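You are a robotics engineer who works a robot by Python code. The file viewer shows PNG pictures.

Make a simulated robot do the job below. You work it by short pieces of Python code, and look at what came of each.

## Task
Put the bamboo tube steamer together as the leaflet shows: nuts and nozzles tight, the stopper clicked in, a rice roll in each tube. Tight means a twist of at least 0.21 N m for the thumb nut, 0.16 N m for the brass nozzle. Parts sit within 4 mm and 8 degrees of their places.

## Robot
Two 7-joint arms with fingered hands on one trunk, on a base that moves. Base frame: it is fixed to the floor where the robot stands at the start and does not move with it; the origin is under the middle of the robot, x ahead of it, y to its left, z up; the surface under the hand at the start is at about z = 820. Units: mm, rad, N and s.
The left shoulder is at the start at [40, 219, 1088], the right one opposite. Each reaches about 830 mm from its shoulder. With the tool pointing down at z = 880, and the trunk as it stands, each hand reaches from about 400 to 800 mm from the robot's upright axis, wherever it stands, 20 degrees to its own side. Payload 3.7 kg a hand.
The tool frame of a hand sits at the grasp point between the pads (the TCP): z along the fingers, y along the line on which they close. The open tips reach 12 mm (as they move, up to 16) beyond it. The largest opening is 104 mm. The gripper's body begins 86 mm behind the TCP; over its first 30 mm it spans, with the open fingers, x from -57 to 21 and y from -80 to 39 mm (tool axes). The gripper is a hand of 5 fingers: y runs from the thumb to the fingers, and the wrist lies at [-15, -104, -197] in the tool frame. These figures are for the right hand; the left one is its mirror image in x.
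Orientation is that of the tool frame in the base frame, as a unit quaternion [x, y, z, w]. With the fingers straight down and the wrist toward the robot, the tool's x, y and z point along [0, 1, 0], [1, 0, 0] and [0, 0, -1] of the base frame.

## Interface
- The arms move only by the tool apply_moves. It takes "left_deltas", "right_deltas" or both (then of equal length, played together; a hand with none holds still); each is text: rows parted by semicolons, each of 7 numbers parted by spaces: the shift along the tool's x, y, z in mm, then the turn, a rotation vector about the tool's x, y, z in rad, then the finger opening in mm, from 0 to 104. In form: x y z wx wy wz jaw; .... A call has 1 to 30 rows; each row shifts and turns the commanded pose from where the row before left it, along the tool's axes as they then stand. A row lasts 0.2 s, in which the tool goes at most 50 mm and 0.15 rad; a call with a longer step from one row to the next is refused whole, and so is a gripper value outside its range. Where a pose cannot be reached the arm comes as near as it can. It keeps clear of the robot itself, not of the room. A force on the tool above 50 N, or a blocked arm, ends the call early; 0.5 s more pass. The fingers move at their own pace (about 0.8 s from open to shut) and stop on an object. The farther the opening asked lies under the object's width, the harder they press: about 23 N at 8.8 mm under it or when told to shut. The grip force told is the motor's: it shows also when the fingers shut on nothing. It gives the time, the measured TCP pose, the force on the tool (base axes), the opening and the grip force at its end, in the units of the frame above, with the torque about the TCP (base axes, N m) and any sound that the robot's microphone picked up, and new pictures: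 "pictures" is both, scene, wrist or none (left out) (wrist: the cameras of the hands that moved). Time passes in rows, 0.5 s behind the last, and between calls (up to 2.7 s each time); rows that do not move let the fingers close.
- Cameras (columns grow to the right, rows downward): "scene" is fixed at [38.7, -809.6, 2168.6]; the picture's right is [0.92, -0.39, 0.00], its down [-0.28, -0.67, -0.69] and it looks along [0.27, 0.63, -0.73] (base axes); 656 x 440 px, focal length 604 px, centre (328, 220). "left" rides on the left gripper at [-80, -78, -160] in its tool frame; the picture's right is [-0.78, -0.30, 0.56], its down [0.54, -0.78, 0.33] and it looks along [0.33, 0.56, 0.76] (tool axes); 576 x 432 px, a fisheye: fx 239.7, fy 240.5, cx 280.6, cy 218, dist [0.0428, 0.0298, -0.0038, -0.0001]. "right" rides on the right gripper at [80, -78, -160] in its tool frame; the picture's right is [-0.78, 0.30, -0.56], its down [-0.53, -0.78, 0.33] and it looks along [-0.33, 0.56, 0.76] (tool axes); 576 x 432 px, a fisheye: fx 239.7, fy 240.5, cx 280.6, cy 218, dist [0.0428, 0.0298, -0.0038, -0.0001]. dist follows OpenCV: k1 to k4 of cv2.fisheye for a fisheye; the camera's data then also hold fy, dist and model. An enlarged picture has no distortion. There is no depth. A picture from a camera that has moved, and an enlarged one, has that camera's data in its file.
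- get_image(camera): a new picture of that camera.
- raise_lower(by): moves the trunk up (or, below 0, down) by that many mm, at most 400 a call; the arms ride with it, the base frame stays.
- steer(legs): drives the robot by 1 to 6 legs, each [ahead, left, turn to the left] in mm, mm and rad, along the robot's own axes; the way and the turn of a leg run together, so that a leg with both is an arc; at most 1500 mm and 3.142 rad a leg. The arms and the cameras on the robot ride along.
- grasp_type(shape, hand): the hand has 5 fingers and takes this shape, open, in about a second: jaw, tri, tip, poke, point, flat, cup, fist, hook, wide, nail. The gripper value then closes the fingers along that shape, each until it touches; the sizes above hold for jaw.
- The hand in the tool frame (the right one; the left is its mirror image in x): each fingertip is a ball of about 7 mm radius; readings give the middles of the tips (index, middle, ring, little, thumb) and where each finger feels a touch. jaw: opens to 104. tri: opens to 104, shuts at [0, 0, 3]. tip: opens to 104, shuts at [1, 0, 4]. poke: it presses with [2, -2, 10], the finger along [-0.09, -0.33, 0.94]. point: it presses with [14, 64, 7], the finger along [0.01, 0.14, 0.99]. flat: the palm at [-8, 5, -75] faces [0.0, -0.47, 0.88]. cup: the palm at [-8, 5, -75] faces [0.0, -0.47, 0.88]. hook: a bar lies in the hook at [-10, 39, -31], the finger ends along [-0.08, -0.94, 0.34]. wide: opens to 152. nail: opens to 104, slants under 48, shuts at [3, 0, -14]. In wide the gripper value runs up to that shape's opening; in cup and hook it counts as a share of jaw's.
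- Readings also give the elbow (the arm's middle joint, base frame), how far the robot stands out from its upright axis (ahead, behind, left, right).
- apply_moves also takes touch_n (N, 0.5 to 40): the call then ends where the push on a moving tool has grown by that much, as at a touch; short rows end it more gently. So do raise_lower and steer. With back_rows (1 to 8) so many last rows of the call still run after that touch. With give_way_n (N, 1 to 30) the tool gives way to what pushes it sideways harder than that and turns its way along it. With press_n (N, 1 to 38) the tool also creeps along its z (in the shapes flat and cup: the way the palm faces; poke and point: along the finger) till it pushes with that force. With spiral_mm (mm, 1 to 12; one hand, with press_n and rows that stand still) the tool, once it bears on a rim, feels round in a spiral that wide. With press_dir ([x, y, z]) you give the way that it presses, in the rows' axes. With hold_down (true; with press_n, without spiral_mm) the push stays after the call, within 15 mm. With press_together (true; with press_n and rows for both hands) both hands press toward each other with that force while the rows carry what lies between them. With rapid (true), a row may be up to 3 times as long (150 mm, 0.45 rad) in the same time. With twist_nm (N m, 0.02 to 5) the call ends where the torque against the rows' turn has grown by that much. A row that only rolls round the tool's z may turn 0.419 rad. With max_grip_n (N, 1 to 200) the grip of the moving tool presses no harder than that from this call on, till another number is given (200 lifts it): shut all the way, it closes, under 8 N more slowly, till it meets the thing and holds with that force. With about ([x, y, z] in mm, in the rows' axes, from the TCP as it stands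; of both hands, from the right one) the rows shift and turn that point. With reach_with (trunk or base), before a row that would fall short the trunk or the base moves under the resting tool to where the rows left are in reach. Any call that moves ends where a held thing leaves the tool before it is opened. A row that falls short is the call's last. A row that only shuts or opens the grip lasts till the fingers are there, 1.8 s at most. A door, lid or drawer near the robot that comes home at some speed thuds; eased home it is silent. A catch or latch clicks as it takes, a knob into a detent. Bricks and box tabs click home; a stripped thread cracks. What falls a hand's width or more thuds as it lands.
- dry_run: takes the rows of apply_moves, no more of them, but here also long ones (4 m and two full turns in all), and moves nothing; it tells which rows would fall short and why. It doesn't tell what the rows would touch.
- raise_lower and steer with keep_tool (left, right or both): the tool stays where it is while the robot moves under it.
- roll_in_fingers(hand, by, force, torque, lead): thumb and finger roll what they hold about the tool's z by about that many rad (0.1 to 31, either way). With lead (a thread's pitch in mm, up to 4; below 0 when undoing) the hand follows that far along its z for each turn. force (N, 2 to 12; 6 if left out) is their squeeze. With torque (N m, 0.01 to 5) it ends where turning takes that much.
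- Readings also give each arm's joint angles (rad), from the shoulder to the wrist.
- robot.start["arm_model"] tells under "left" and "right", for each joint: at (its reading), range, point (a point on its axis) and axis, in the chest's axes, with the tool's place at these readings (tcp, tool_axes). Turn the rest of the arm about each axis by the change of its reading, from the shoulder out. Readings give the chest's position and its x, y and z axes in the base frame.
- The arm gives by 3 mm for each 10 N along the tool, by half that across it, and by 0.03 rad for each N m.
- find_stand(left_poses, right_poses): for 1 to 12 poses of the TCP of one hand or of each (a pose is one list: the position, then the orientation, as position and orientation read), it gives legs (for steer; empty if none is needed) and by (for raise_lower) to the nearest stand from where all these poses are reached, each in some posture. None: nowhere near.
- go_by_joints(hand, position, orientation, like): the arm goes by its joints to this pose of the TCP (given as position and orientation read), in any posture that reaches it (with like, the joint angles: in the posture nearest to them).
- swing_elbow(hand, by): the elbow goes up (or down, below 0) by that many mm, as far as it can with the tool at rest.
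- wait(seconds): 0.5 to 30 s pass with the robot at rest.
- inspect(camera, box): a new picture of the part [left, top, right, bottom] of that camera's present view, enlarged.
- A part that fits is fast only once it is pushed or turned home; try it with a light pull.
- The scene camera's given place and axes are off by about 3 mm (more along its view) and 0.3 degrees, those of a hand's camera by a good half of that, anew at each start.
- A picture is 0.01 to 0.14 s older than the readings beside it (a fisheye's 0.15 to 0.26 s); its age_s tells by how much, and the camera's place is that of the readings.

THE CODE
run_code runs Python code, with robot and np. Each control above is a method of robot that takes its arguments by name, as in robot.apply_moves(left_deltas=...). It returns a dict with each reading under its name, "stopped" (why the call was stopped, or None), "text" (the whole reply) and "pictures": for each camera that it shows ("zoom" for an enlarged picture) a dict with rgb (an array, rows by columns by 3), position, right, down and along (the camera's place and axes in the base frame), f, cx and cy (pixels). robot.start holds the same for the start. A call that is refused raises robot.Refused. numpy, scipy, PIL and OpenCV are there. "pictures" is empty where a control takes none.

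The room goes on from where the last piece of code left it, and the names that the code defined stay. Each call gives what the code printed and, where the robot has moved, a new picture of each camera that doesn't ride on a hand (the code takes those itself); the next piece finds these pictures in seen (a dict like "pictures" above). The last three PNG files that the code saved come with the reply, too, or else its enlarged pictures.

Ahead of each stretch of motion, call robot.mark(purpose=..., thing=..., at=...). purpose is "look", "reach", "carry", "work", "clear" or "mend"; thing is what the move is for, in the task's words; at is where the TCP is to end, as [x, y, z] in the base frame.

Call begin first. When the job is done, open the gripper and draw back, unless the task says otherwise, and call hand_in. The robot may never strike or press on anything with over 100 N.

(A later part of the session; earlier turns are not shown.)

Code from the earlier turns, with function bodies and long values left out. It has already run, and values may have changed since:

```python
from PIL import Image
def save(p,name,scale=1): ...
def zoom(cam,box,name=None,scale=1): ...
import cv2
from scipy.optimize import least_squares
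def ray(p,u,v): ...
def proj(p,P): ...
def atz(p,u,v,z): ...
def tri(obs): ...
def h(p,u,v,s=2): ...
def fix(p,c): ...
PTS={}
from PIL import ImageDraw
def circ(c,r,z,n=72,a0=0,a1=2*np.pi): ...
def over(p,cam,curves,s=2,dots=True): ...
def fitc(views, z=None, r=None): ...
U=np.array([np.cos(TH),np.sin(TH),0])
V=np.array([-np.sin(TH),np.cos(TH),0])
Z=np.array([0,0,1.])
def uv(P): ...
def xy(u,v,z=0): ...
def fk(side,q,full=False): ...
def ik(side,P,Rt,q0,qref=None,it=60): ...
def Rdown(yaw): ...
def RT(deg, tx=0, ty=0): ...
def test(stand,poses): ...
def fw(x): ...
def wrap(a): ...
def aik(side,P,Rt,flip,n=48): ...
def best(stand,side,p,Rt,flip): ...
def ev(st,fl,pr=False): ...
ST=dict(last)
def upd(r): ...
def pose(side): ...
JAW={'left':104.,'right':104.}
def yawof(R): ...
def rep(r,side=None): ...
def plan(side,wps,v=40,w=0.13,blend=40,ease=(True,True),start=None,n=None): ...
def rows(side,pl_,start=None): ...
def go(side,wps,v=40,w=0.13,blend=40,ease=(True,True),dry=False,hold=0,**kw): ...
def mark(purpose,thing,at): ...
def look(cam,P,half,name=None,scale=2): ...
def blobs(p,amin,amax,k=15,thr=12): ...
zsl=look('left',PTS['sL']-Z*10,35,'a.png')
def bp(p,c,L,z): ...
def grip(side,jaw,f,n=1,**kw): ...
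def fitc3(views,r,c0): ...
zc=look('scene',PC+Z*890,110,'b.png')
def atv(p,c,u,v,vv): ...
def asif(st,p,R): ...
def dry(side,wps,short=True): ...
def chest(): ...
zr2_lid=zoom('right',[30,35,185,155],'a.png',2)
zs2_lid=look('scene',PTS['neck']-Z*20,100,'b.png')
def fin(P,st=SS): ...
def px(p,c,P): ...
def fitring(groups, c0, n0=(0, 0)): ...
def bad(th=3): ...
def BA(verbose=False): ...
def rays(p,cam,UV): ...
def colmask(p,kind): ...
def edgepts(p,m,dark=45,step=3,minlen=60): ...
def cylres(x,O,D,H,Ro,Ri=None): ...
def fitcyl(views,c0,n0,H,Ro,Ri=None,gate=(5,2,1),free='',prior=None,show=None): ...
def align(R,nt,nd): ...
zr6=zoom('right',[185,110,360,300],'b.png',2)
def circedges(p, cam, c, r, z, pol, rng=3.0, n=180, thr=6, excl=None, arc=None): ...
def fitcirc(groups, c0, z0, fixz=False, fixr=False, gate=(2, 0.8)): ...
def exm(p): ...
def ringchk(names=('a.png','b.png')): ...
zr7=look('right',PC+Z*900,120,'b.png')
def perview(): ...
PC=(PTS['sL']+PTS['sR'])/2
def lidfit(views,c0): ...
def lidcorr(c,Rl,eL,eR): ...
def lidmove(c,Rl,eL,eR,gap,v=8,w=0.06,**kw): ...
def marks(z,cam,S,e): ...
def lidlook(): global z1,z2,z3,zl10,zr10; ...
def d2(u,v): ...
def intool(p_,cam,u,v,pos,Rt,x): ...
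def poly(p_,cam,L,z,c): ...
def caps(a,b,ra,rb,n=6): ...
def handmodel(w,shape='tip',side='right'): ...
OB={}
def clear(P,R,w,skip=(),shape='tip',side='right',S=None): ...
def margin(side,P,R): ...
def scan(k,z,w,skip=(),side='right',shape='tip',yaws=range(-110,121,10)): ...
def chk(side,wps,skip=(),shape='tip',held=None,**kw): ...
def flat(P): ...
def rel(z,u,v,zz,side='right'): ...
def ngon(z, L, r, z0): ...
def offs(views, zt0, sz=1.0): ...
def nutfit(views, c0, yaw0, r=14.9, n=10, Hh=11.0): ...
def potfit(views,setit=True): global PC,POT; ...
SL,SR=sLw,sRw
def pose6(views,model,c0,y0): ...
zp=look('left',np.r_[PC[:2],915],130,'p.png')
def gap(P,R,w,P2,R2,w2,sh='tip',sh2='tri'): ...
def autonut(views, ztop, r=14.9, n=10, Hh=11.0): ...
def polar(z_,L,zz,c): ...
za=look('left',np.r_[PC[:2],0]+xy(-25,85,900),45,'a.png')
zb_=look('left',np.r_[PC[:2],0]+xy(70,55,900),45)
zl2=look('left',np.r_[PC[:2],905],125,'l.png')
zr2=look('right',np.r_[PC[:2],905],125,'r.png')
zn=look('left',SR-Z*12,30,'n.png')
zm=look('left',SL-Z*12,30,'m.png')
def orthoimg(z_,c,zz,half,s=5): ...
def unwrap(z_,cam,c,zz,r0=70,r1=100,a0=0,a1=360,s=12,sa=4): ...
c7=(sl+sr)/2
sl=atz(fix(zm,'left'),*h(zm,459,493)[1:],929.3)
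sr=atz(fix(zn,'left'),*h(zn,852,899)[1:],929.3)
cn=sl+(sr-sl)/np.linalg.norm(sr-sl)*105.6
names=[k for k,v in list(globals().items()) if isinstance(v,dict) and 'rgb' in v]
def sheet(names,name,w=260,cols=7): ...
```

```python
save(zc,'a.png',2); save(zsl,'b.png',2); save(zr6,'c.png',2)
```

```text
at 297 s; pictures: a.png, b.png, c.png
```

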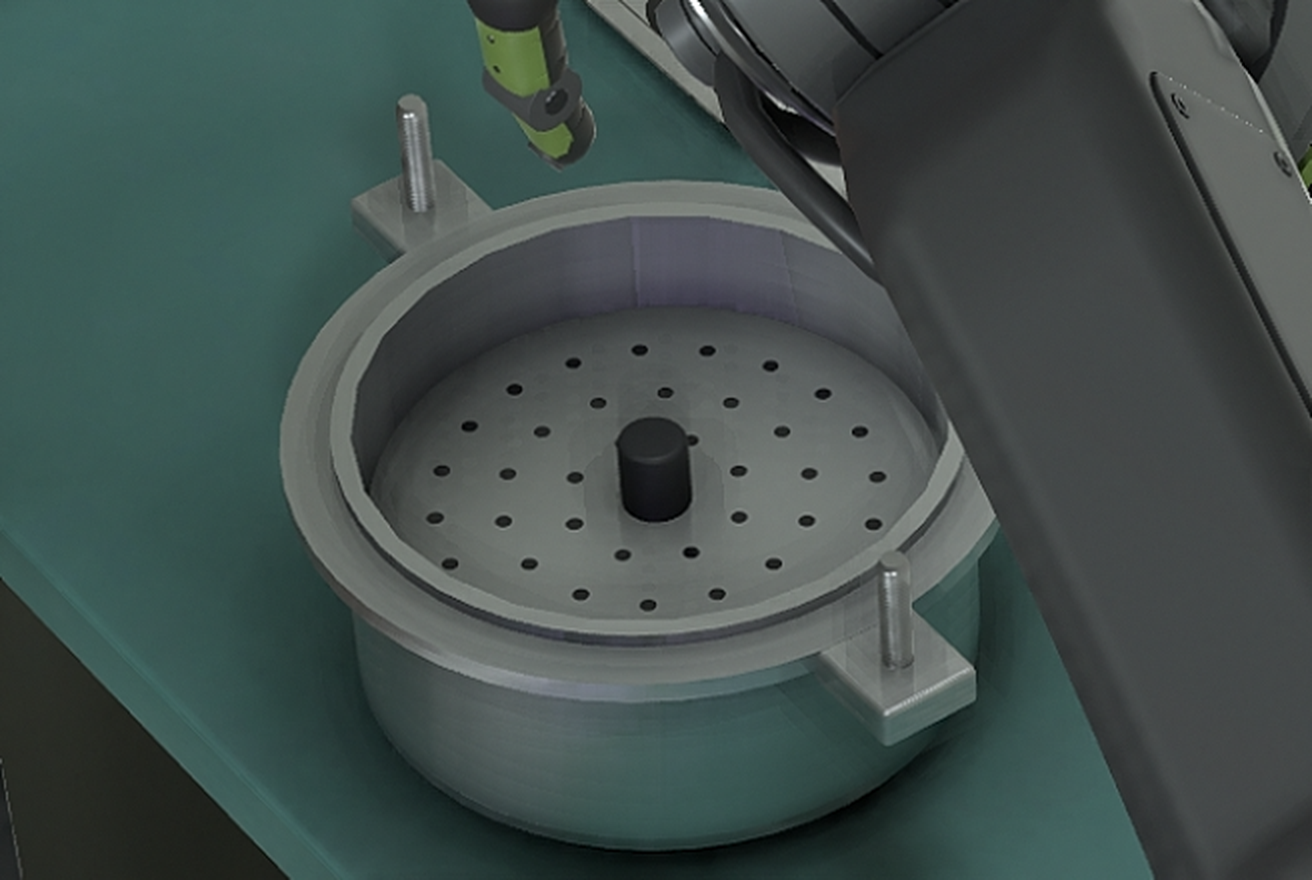

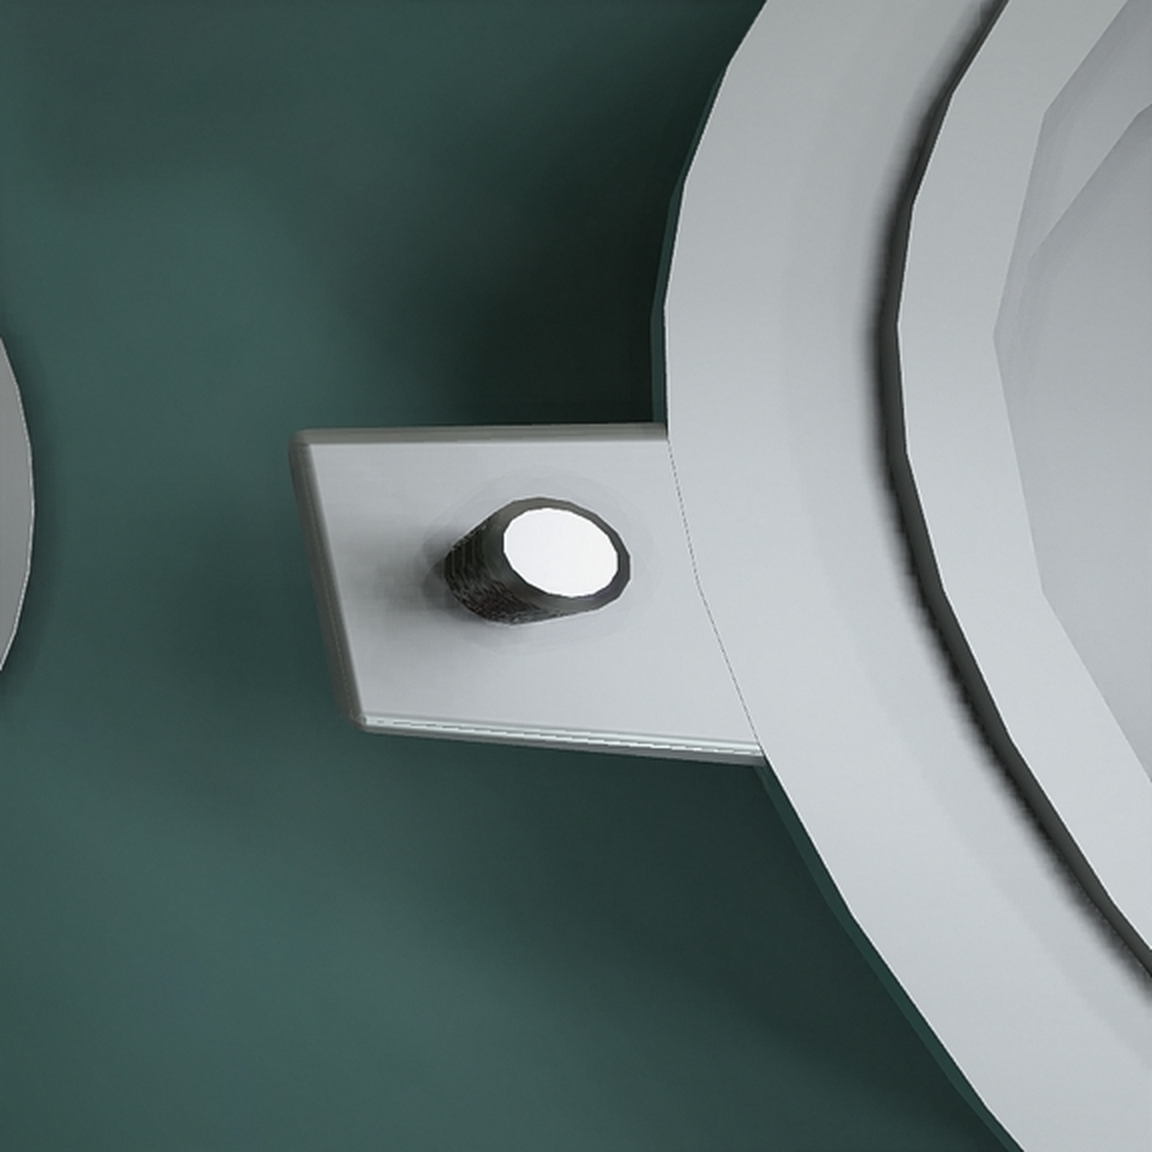

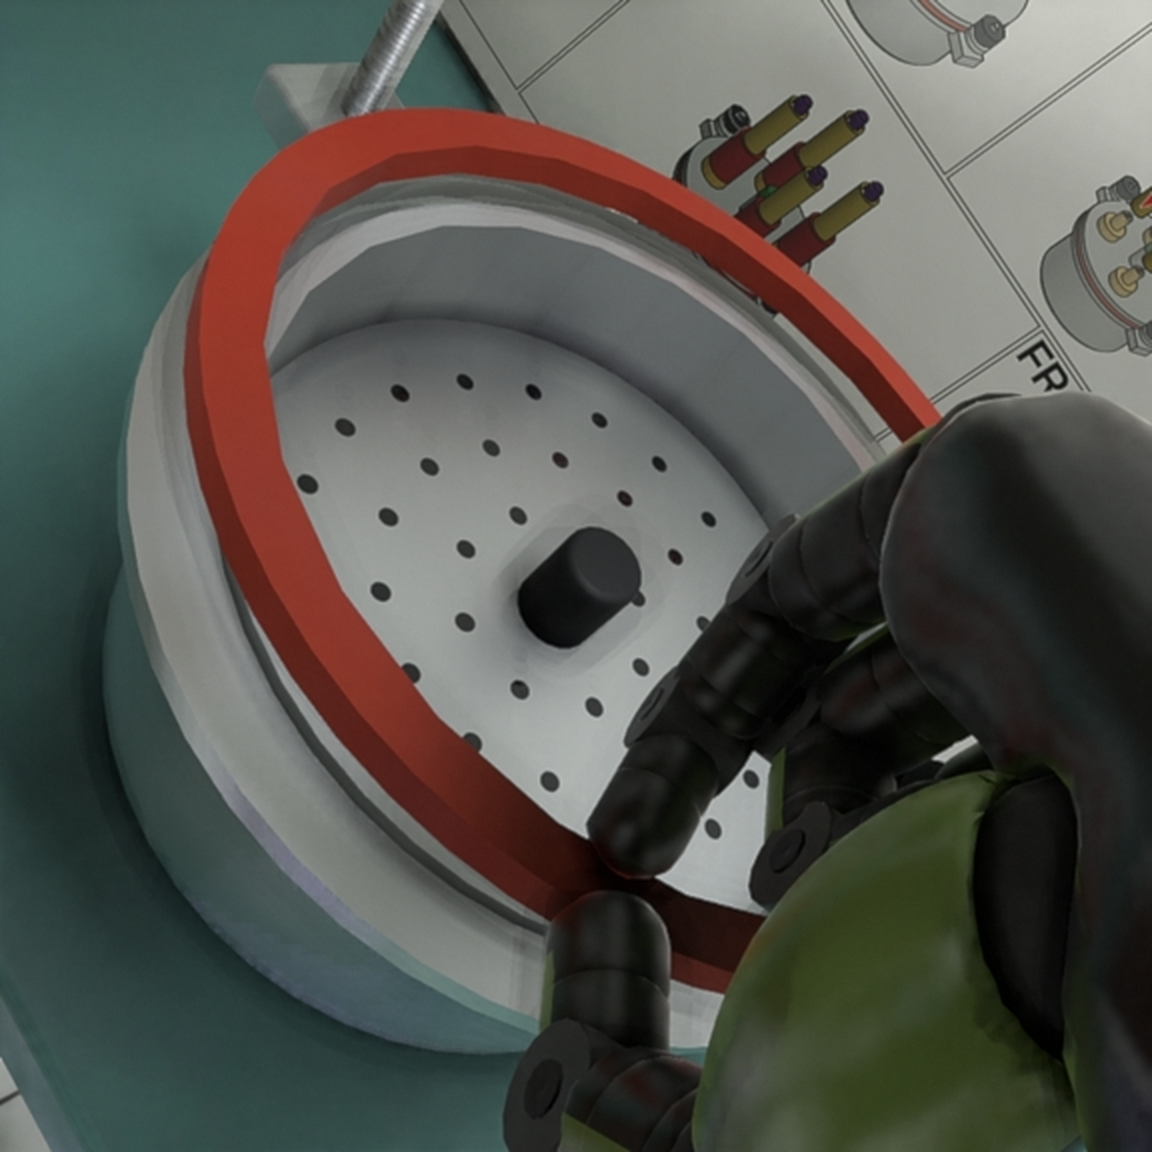

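```python
def bright(z_,name,gam=0.6,s=2):
    im=Image.fromarray(np.clip(255*(z_['rgb']/255.)**gam,0,255).astype(np.uint8)); im=im.resize((im.width*s,im.height*s),Image.LANCZOS); im.save(name); return im
zm=look('left',SL-Z*16,27); zk=look('right',SL-Z*16,30)
g=robot.get_image(camera='left')['pictures']['left']; c=proj(fix(g,'left'),SR-Z*15)[0]; print(c)
zn=zoom('left',[int(c[0]-22),int(c[1]-22),int(c[0]+22),int(c[1]+22)]); zn['cam']='left'
bright(zm,'a.png'); bright(zk,'b.png'); bright(zn,'c.png')
```

```text
[530.84  83.24]
at 297 s; pictures: a.png, b.png, c.png
```

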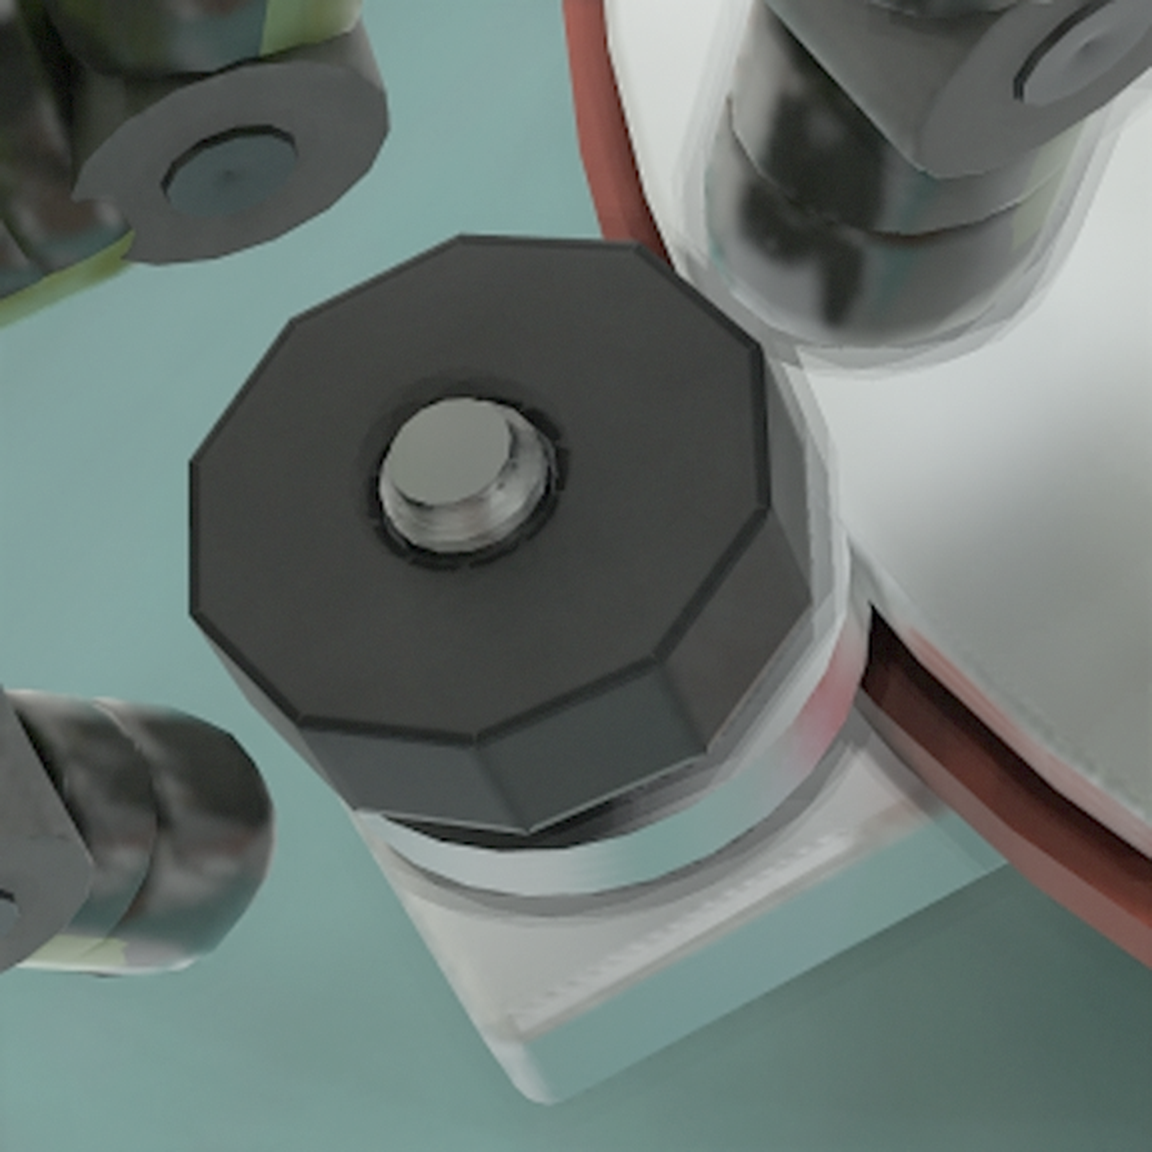

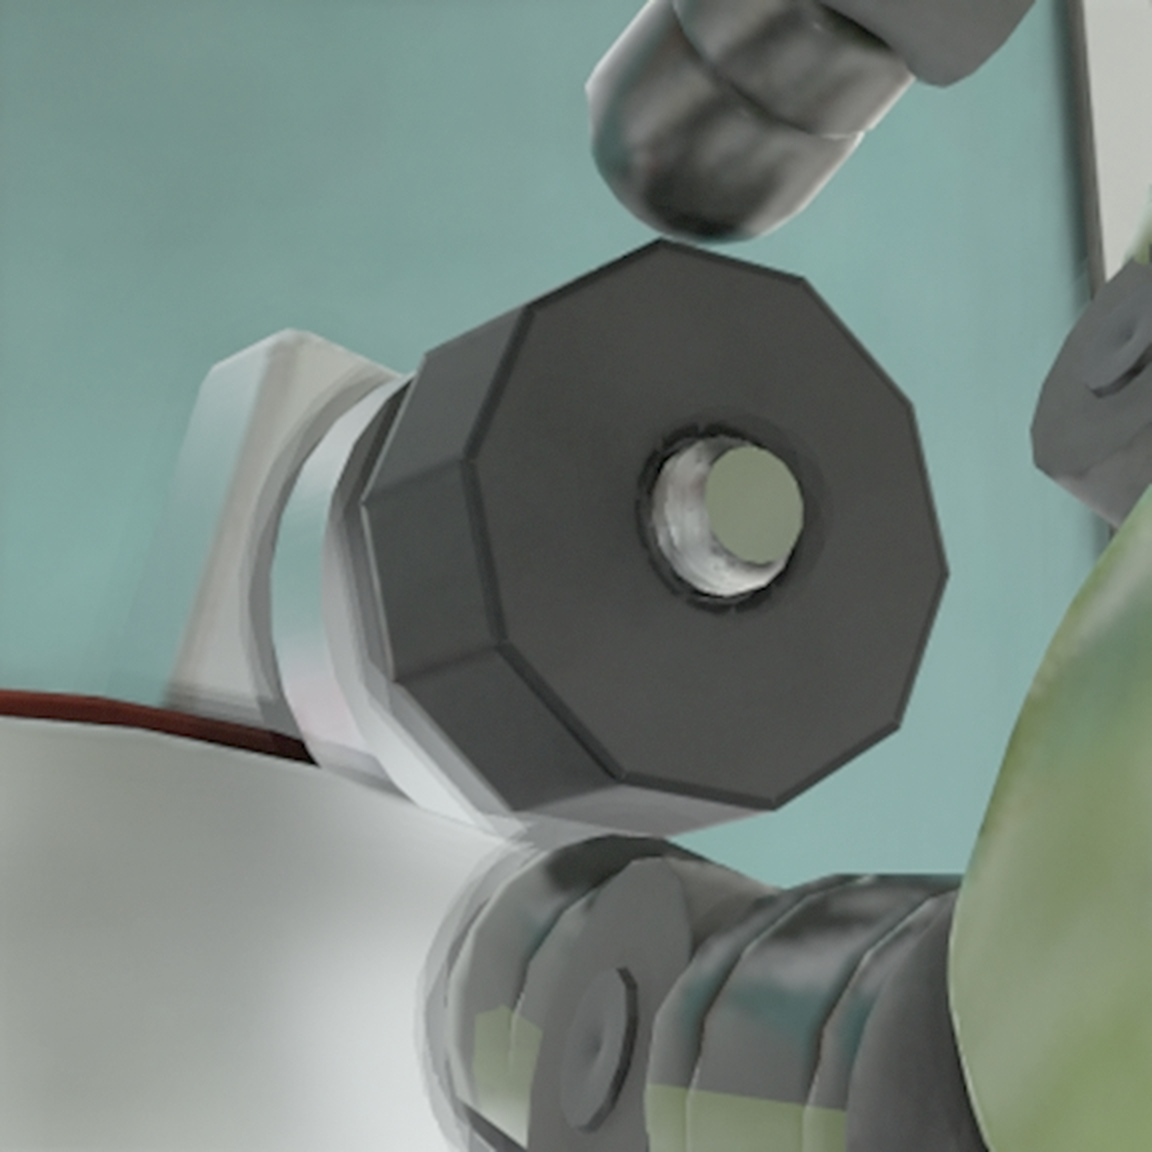

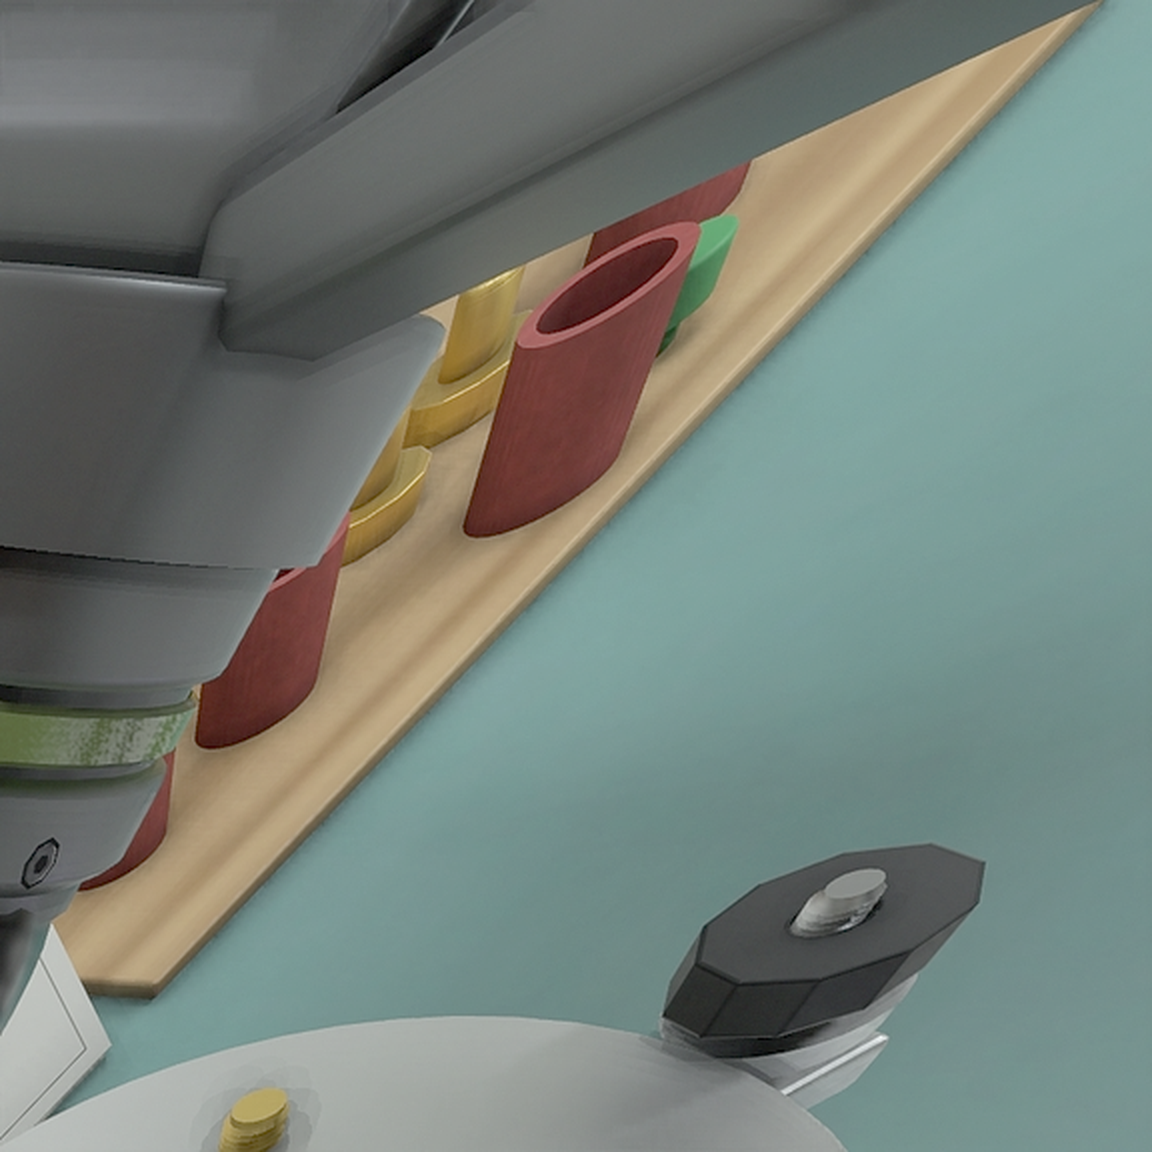

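```python
def axz(z_,top,pt,ztop=929.3):
    q=fix(z_,z_['cam']); T=atz(q,*h(z_,*top)[1:],ztop); o,d=ray(q,*h(z_,*pt)[1:]); t=(T[:2]-o[:2])@d[:2]/(d[:2]@d[:2]); P=o+t*d; return round(P[2],2),round(np.linalg.norm(P[:2]-T[:2]),2)
print('left nut top',axz(zm,(450,451),(470,483)),axz(zk,(755,503),(715,517)))
print('right nut top',axz(zn,(856,884),(837,914)))
def shifted(z_,top,T0):
    q=fix(z_,z_['cam']); T=atz(q,*h(z_,*top)[1:],T0[2]); q['position']=q['position']+T0-T; return q
qm=shifted(zm,(450,451),SL); qk=shifted(zk,(755,503),SL)
def tri2(a,b):
    (o1,d1),(o2,d2_)=a,b; t=np.linalg.lstsq(np.c_[d1,-d2_],o2-o1,rcond=None)[0]; return (o1+t[0]*d1+o2+t[1]*d2_)/2,np.linalg.norm(o1+t[0]*d1-o2-t[1]*d2_)
for nme,a,b in (('lug top corner',(512,1022),(287,343)),('lug bottom corner',(545,1100),(215,368)),('nut vertex',(476,742),(468,459)),('nut head bottom',(528,833),(362,505))):
    P,e=tri2(ray(qm,*h(zm,*a)[1:]),ray(qk,*h(zk,*b)[1:])); print(nme,uv(P),round(e,2))
def cfit(sets,r=None):
    RS=np.array([ray(q,*h(z_,u,v)[1:]) for q,z_,L in sets for u,v in L]); O,D=RS[:,0],RS[:,1]
    def f(x):
        P=O+D*((x[2]-O[:,2])/D[:,2])[:,None]; return np.hypot(P[:,0]-x[0],P[:,1]-x[1])-(r or x[3])
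    s=least_squares(f,np.r_[SL[:2],908,14]); print(uv(s.x[:3]-np.r_[SL[:2],0]),s.x[3],s.fun.std())
eT=[(qm,zm,[(385,820),(450,845),(530,850),(620,838),(700,803),(770,745),(820,680),(847,600)]),(qk,zk,[(410,378),(360,440),(330,510),(322,590),(335,680),(370,750),(415,803)])]
eB=[(qm,zm,[(400,855),(470,885),(560,895),(650,880),(730,840),(800,775),(850,710)]),(qk,zk,[(390,380),(330,430),(290,490),(271,580),(277,670),(315,762)])]
cfit(eT); cfit(eB); cfit(eT,14.2); cfit(eB,14.2)
```

```text
left nut top (np.float64(925.72), np.float64(0.1)) (np.float64(925.57), np.float64(0.03))
right nut top (np.float64(924.22), np.float64(0.28))
lug top corner [550.63 530.96 894.96] 0.58
lug bottom corner [550.74 531.88 884.79] 0.19
nut vertex [557.25 522.15 906.62] 2.81
nut head bottom [557.49 522.17 893.89] 3.05
[  0.29  -1.2  909.15] 14.591922807179644 0.07645441452162405
[  0.25  -1.21 903.79] 14.772690502321293 0.14109173734380298
[  0.02  -1.1  908.76] 14.0 0.11591130679665695
[ -0.16  -0.94 903.37] 14.0 0.17785627726670225
at 297 s; pictures: none, as the robot has not moved
```

```python
q2=fix(zr2,'right'); P1r=atz(q2,*h(zr2,856,471)[1:],918.7); sLr=atz(q2,*h(zr2,809,209)[1:],929.3); print(uv(P1r),uv(sLr),uv(atz(fix(zk,'right'),*h(zk,755,503)[1:],929.3)))
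cr=cn+xy(-1.5,-0.2,0); a=np.radians(50); Ix=np.r_[cr[:2],899]+xy(102*np.cos(a),102*np.sin(a),0); P1n=np.r_[P1r[:2],918.5]
d=flat(Ix-P1n); d/=np.linalg.norm(d); Tx=P1n-d*12.5; yw=np.degrees(np.arctan2(d@V,d@U)); tl=np.degrees(np.arcsin((Tx[2]-Ix[2])/np.linalg.norm(Ix-Tx))); print(uv(Ix),uv(Tx),yw,tl,np.linalg.norm(Ix-Tx))
for sg in (1,-1): print(sg,uv(RT(yw,sg*tl)[:,1]))
Rg=RT(yw,tl) if RT(yw,tl)[2,1]<0 else RT(yw,-tl); Pg=(Ix+Tx)/2-Rg@np.array([0.5,0,3.5])
p,R=pose('right'); pl,Rl=pose('left')
wp=[(p+Z*26,None,40),(Pg+Z*32,Rg,68),(Pg,Rg,68)]
print(margin('right',Pg,Rg),min(gap(q,S_,j,pl,Rl,38) for q,S_,j in plan('right',wp,v=8)))
keep=OB['pot']; OB['pot']=[(np.r_[cr[:2],909],92),(np.r_[cr[:2],936],12.5),(np.r_[SL[:2],926],15),(np.r_[SR[:2],926],15),(P1n,5.5)]
for q,S_,j in plan('right',wp,v=10,blend=18): print(uv(q).round(),round(j),clear(q,S_,j))
OB['pot']=keep
go('right',wp,v=18,blend=18,dry=True)
```

```text
[578.   439.27 918.7 ] [557.82 514.91 929.3 ] [559.61 514.91 929.3 ]
[592.01 493.31 899.  ] [574.87 427.16 918.5 ] 75.47328912529709 15.928385020116492 71.05491023609018
1 [ 0.24  0.93 -0.27]
-1 [0.24 0.93 0.27]
0.17714699393213912 30.922218782117184
[559. 516. 930.] 34 (np.float64(1.4878439032427497), 'pot')
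[559. 516. 937.] 36 (np.float64(5.650173765588241), 'pot')
[560. 514. 946.] 39 (np.float64(11.999906882754892), 'pot')
[564. 506. 950.] 45 (np.float64(12.807651492884872), 'pot')
[567. 498. 949.] 49 (np.float64(10.237852616056575), 'pot')
[571. 489. 948.] 54 (np.float64(7.904418404065553), 'pot')
[575. 481. 947.] 58 (np.float64(7.0227243928956815), 'pot')
[579. 472. 945.] 62 (np.float64(8.280284498450978), 'pot')
[582. 465. 941.] 68 (np.float64(10.472545788606), 'pot')
[584. 461. 933.] 68 (np.float64(9.36275116406436), 'pot')
[584. 461. 923.] 68 (np.float64(6.841556576274345), 'pot')
[584. 461. 916.] 68 (np.float64(6.10521178233029), 'pot')
[584. 461. 912.] 68 (np.float64(4.718034844456149), 'pot')
8 rows; every row is in reach
right fingertips at the last pose, as now bent (base frame): [[433.0, 620.0, 901.0], [449.0, 609.0, 959.0], [466.0, 608.0, 966.0], [477.0, 609.0, 973.0], [449.0, 576.0, 914.0]]
at 297 s; pictures: scene
```

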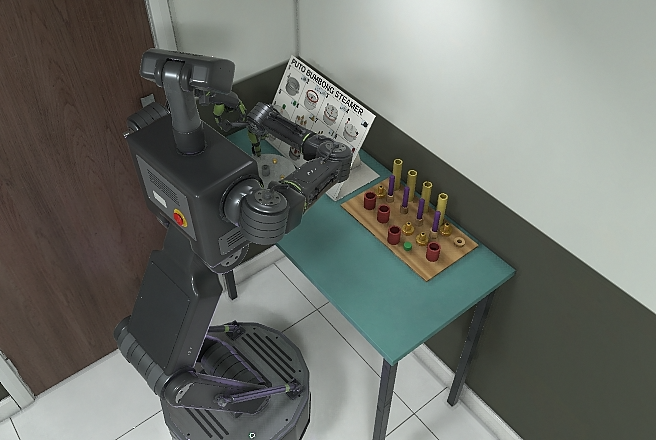

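```python
Pg=Pg+xy(1.0,0.3,0)
mark('mend','gasket',Pg)
r=go('right',[(p+Z*30,None,40),(Pg+Z*38,Rg,69),(Pg+Z*22,Rg,69)],v=18,blend=18,ease=(True,False))
r=go('right',[(Pg,Rg,69)],v=5,ease=(False,True),touch_n=2.5)
zl=look('left',Pg,55,'l.png'); zr=look('right',Pg,55,'r.png')
```

```text
t 298.9 stopped: None
  > right joints allow a turn about the tool's z of: [0.873, -0.698]
  right uvz [584.48 460.52 932.  ] yaw 75.7 zax [-0.07 -0.27 -0.96] F [-0.01  0.73  1.2 ] T [ 0.01 -0.    0.01] w 70.1 g 0.0
    q [1.381, -0.208, -1.567, 1.23, 1.297, -1.192, 0.243] elbow [ 559.  117. 1166.]
t 300.3 stopped: None
  > right joints allow a turn about the tool's z of: [0.873, -0.698]
  right uvz [586.17 462.13 913.1 ] yaw 75.8 zax [-0.07 -0.27 -0.96] F [-0.21  0.37 -0.7 ] T [ 0.02 -0.03 -0.01] w 70.1 g 0.0
    q [1.363, -0.216, -1.609, 1.197, 1.3, -1.145, 0.232] elbow [ 557.  119. 1156.]
at 300 s; pictures: scene, l.png, r.png
```

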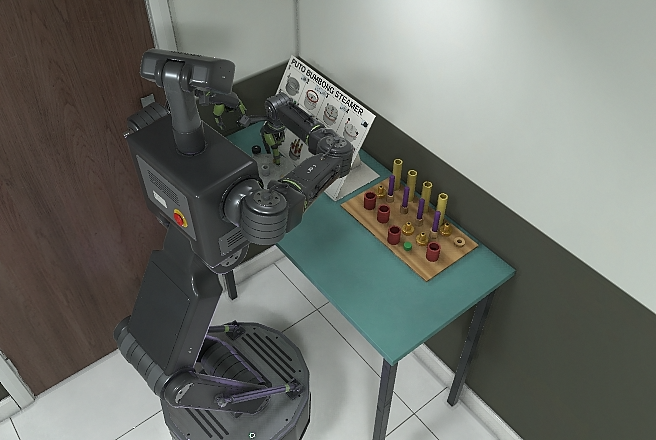

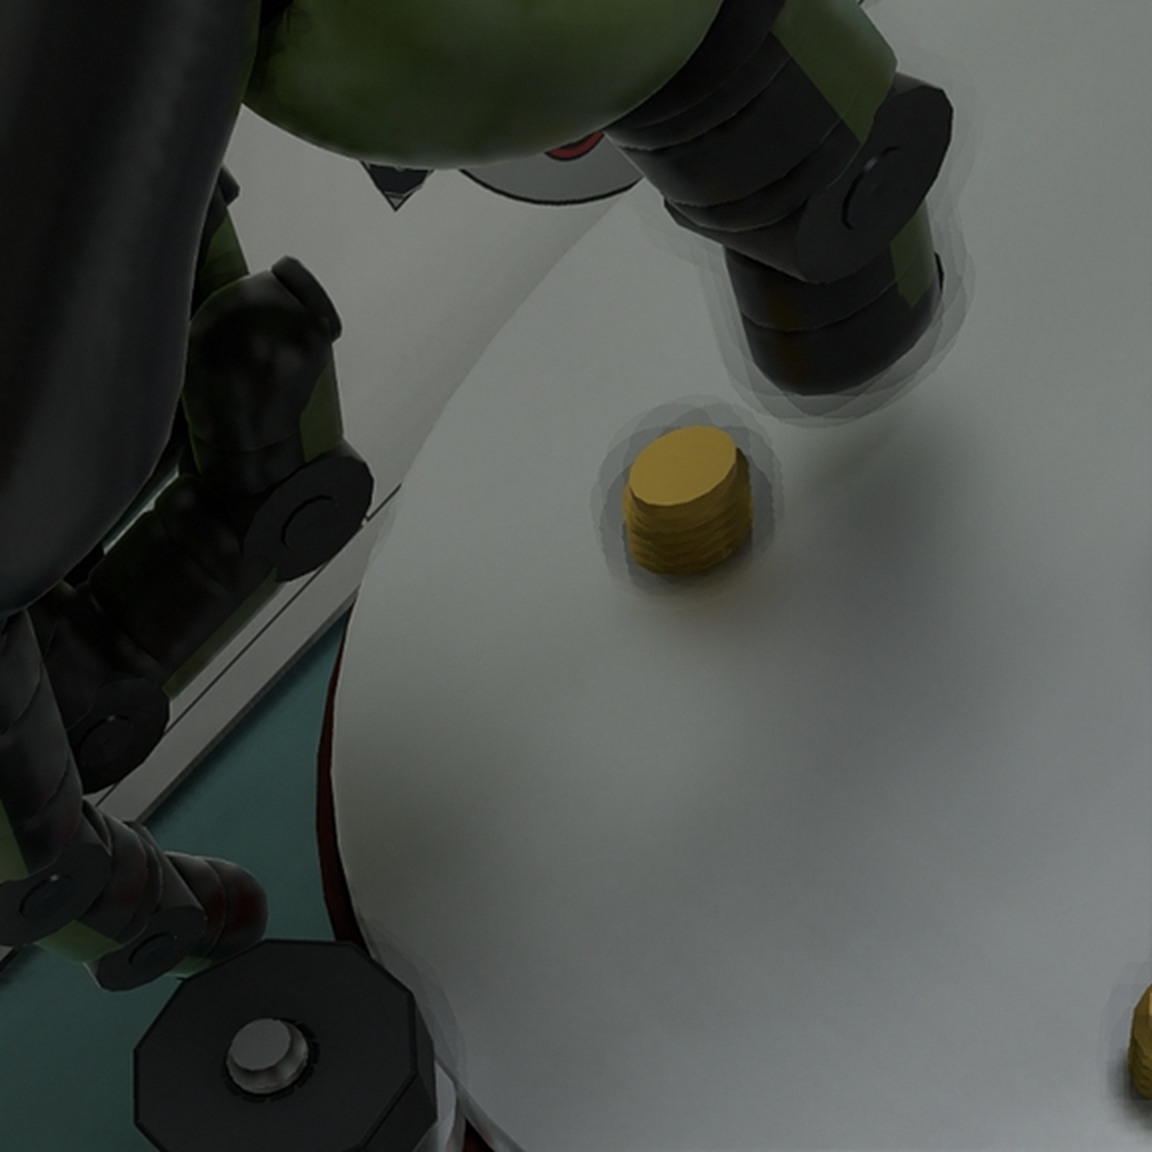

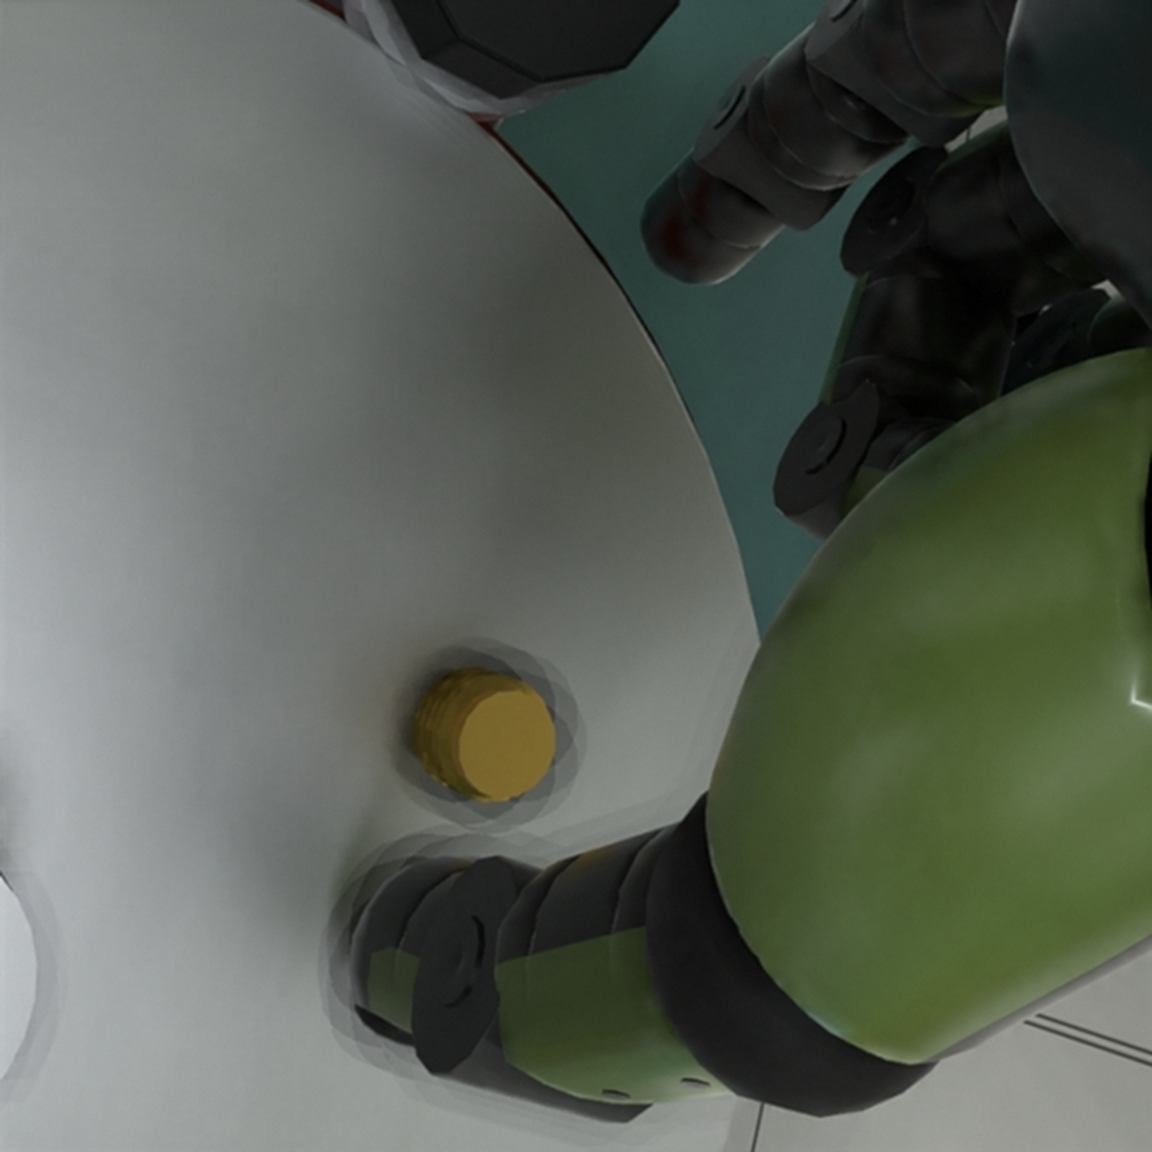

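```python
p,R=pose('right'); rel(zr,507,745,918.7); tp=np.array(ST['right_fingertips']); print(uv(p+R@tp[0]),uv(p+R@tp[4]))
print(uv(tri([h(fix(zl,'left'),222,905),h(fix(zr,'right'),698,228)])[0]) if False else '')
P,e=tri2(ray(fix(zl,'left'),*h(zl,215,905)[1:]),ray(fix(zr,'right'),*h(zr,698,228)[1:])); print('index ball',uv(P),e)
P,e=tri2(ray(fix(zl,'left'),*h(zl,683,466)[1:]),ray(fix(zr,'right'),*h(zr,507,745)[1:])); print('P1',uv(P),e)
r=robot.apply_moves(right_deltas='0 -0.5 0 0 0 0 62;0 -1 0 0 0 0 44;0 0 0 0 0 0 44;0 0 0 0 0 0 44',max_grip_n=14); JAW['right']=44; rep(r,'right'); print(ST['right_fingertips'])
zl=look('left',Pg,55,'l.png'); za=look('left',np.r_[PC[:2],0]+xy(-25,85,900),45,'a.png')
```

```text
world [579.14 440.25 918.7 ] tool [  1.44 -23.59   1.03]
[595.8  499.86 898.03] [575.46 422.33 922.17]

index ball [593.86 499.08 903.78] 1.3157459179304989
P1 [577.98 440.59 922.09] 0.6962136283787188
t 302.7 stopped: None
  > right joints allow a turn about the tool's z of: [0.873, -0.698]
  right uvz [586.04 459.78 913.3 ] yaw 75.8 zax [-0.07 -0.27 -0.96] F [ 0.31 -0.4   0.7 ] T [-0.   -0.05  0.  ] w 49.5 g 0.0
    q [1.365, -0.209, -1.609, 1.211, 1.297, -1.147, 0.241] elbow [ 557.  116. 1157.]
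     right_mean force [1.06, 0.64, 1.22]
     right_touch [[3.2, 28.2, 5.7], None, None, None, [0.9, -27.4, 3.0]]
[[0.2, 32.1, 3.4], [-9.1, -4.6, -46.6], [-25.5, -7.5, -56.8], [-37.0, -8.1, -62.6], [-0.3, -32.9, 3.1]]
at 303 s; pictures: scene, l.png, a.png
```

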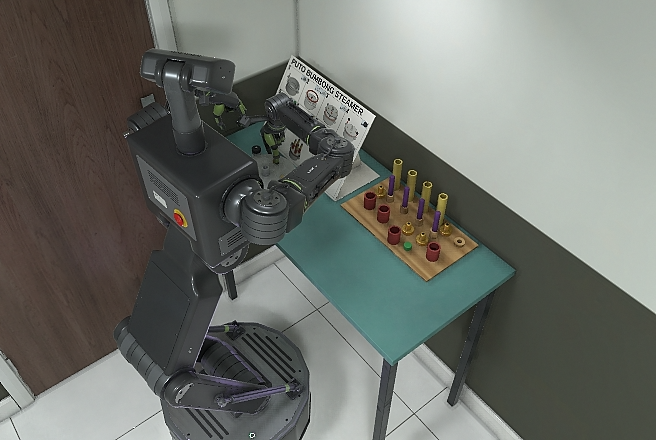

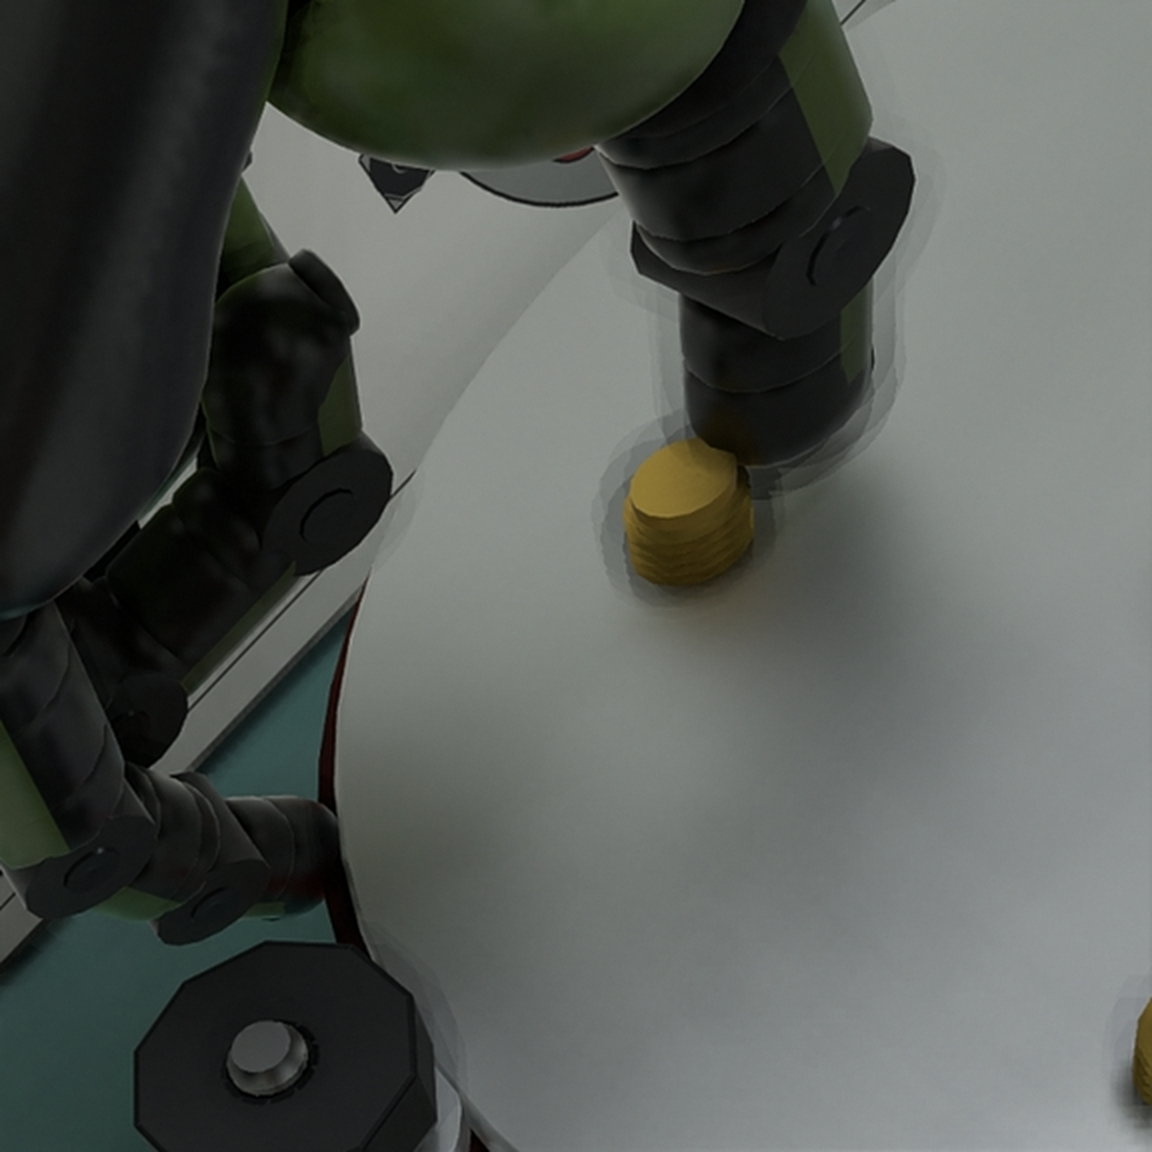

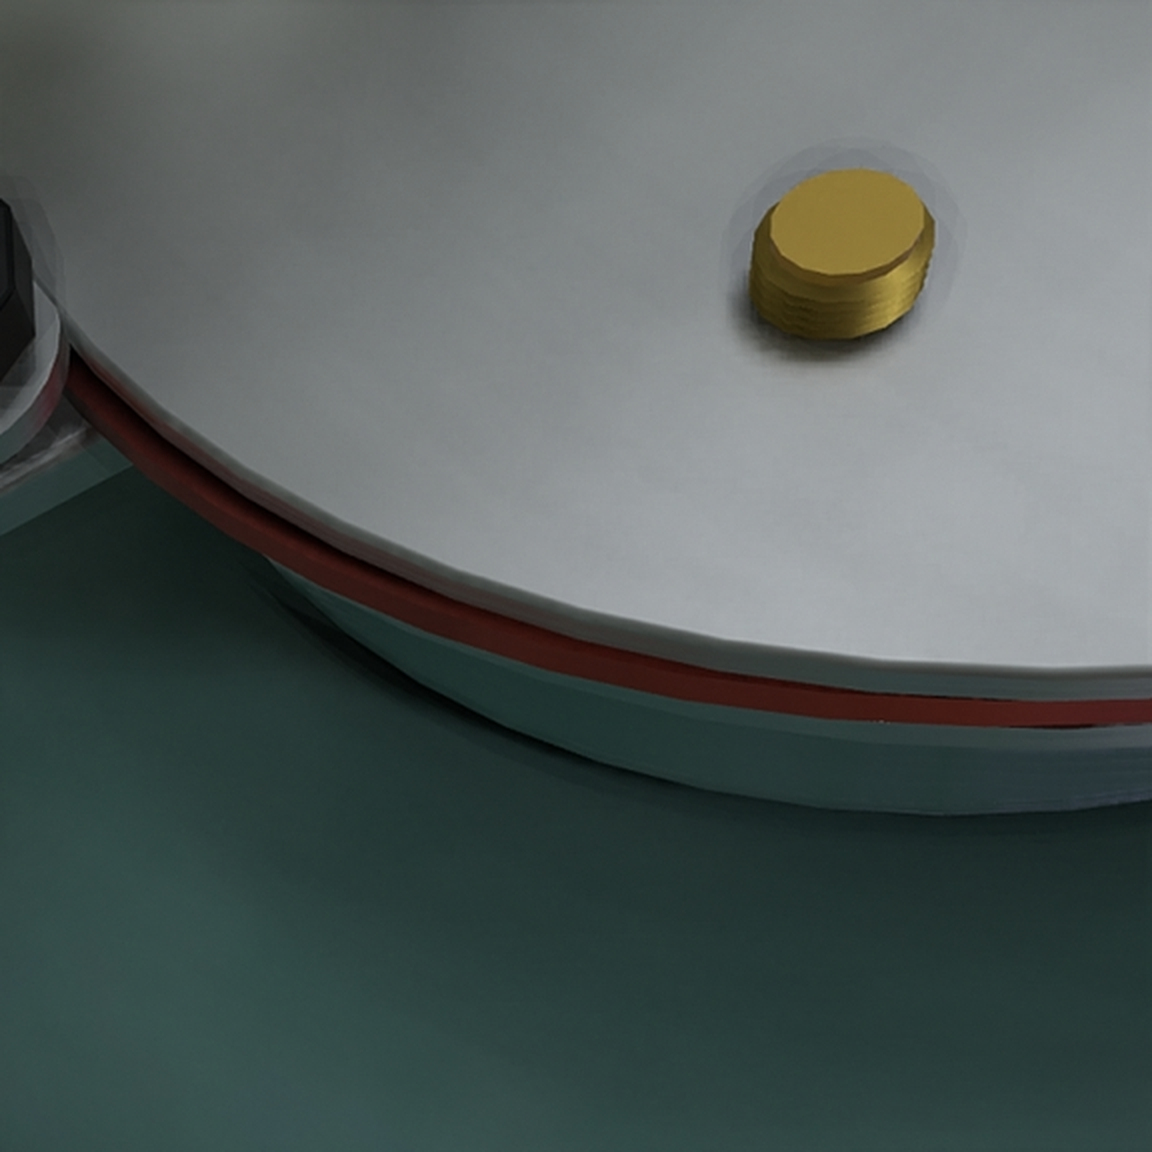

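```python
r=robot.apply_moves(right_deltas=';'.join(['0 0 0 0 0 0 34']*3),max_grip_n=16); JAW['right']=34; rep(r,'right'); print(ST['right_fingertips'])
zl=look('left',Pg,55,'l.png'); za=look('left',np.r_[PC[:2],0]+xy(-25,85,900),45,'a.png')
```

```text
t 304.0 stopped: None
  > right joints allow a turn about the tool's z of: [0.873, -0.698]
  right uvz [586.67 459.82 912.6 ] yaw 75.3 zax [-0.07 -0.27 -0.96] F [ 2.06 -2.33  1.3 ] T [ 0.06 -0.03 -0.06] w 44.7 g 15.9
    q [1.365, -0.209, -1.611, 1.211, 1.293, -1.145, 0.244] elbow [ 557.  116. 1157.]
     right_mean force [1.76, -0.94, 1.23]
     right_touch [[2.1, 26.5, 4.2], None, None, None, [1.9, -26.1, 2.5]]
[[-0.2, 30.2, 4.5], [-9.5, -2.4, -56.9], [-24.8, -6.5, -63.9], [-35.6, -7.2, -68.8], [0.0, -31.0, 2.9]]
at 304 s; pictures: scene, l.png, a.png
```

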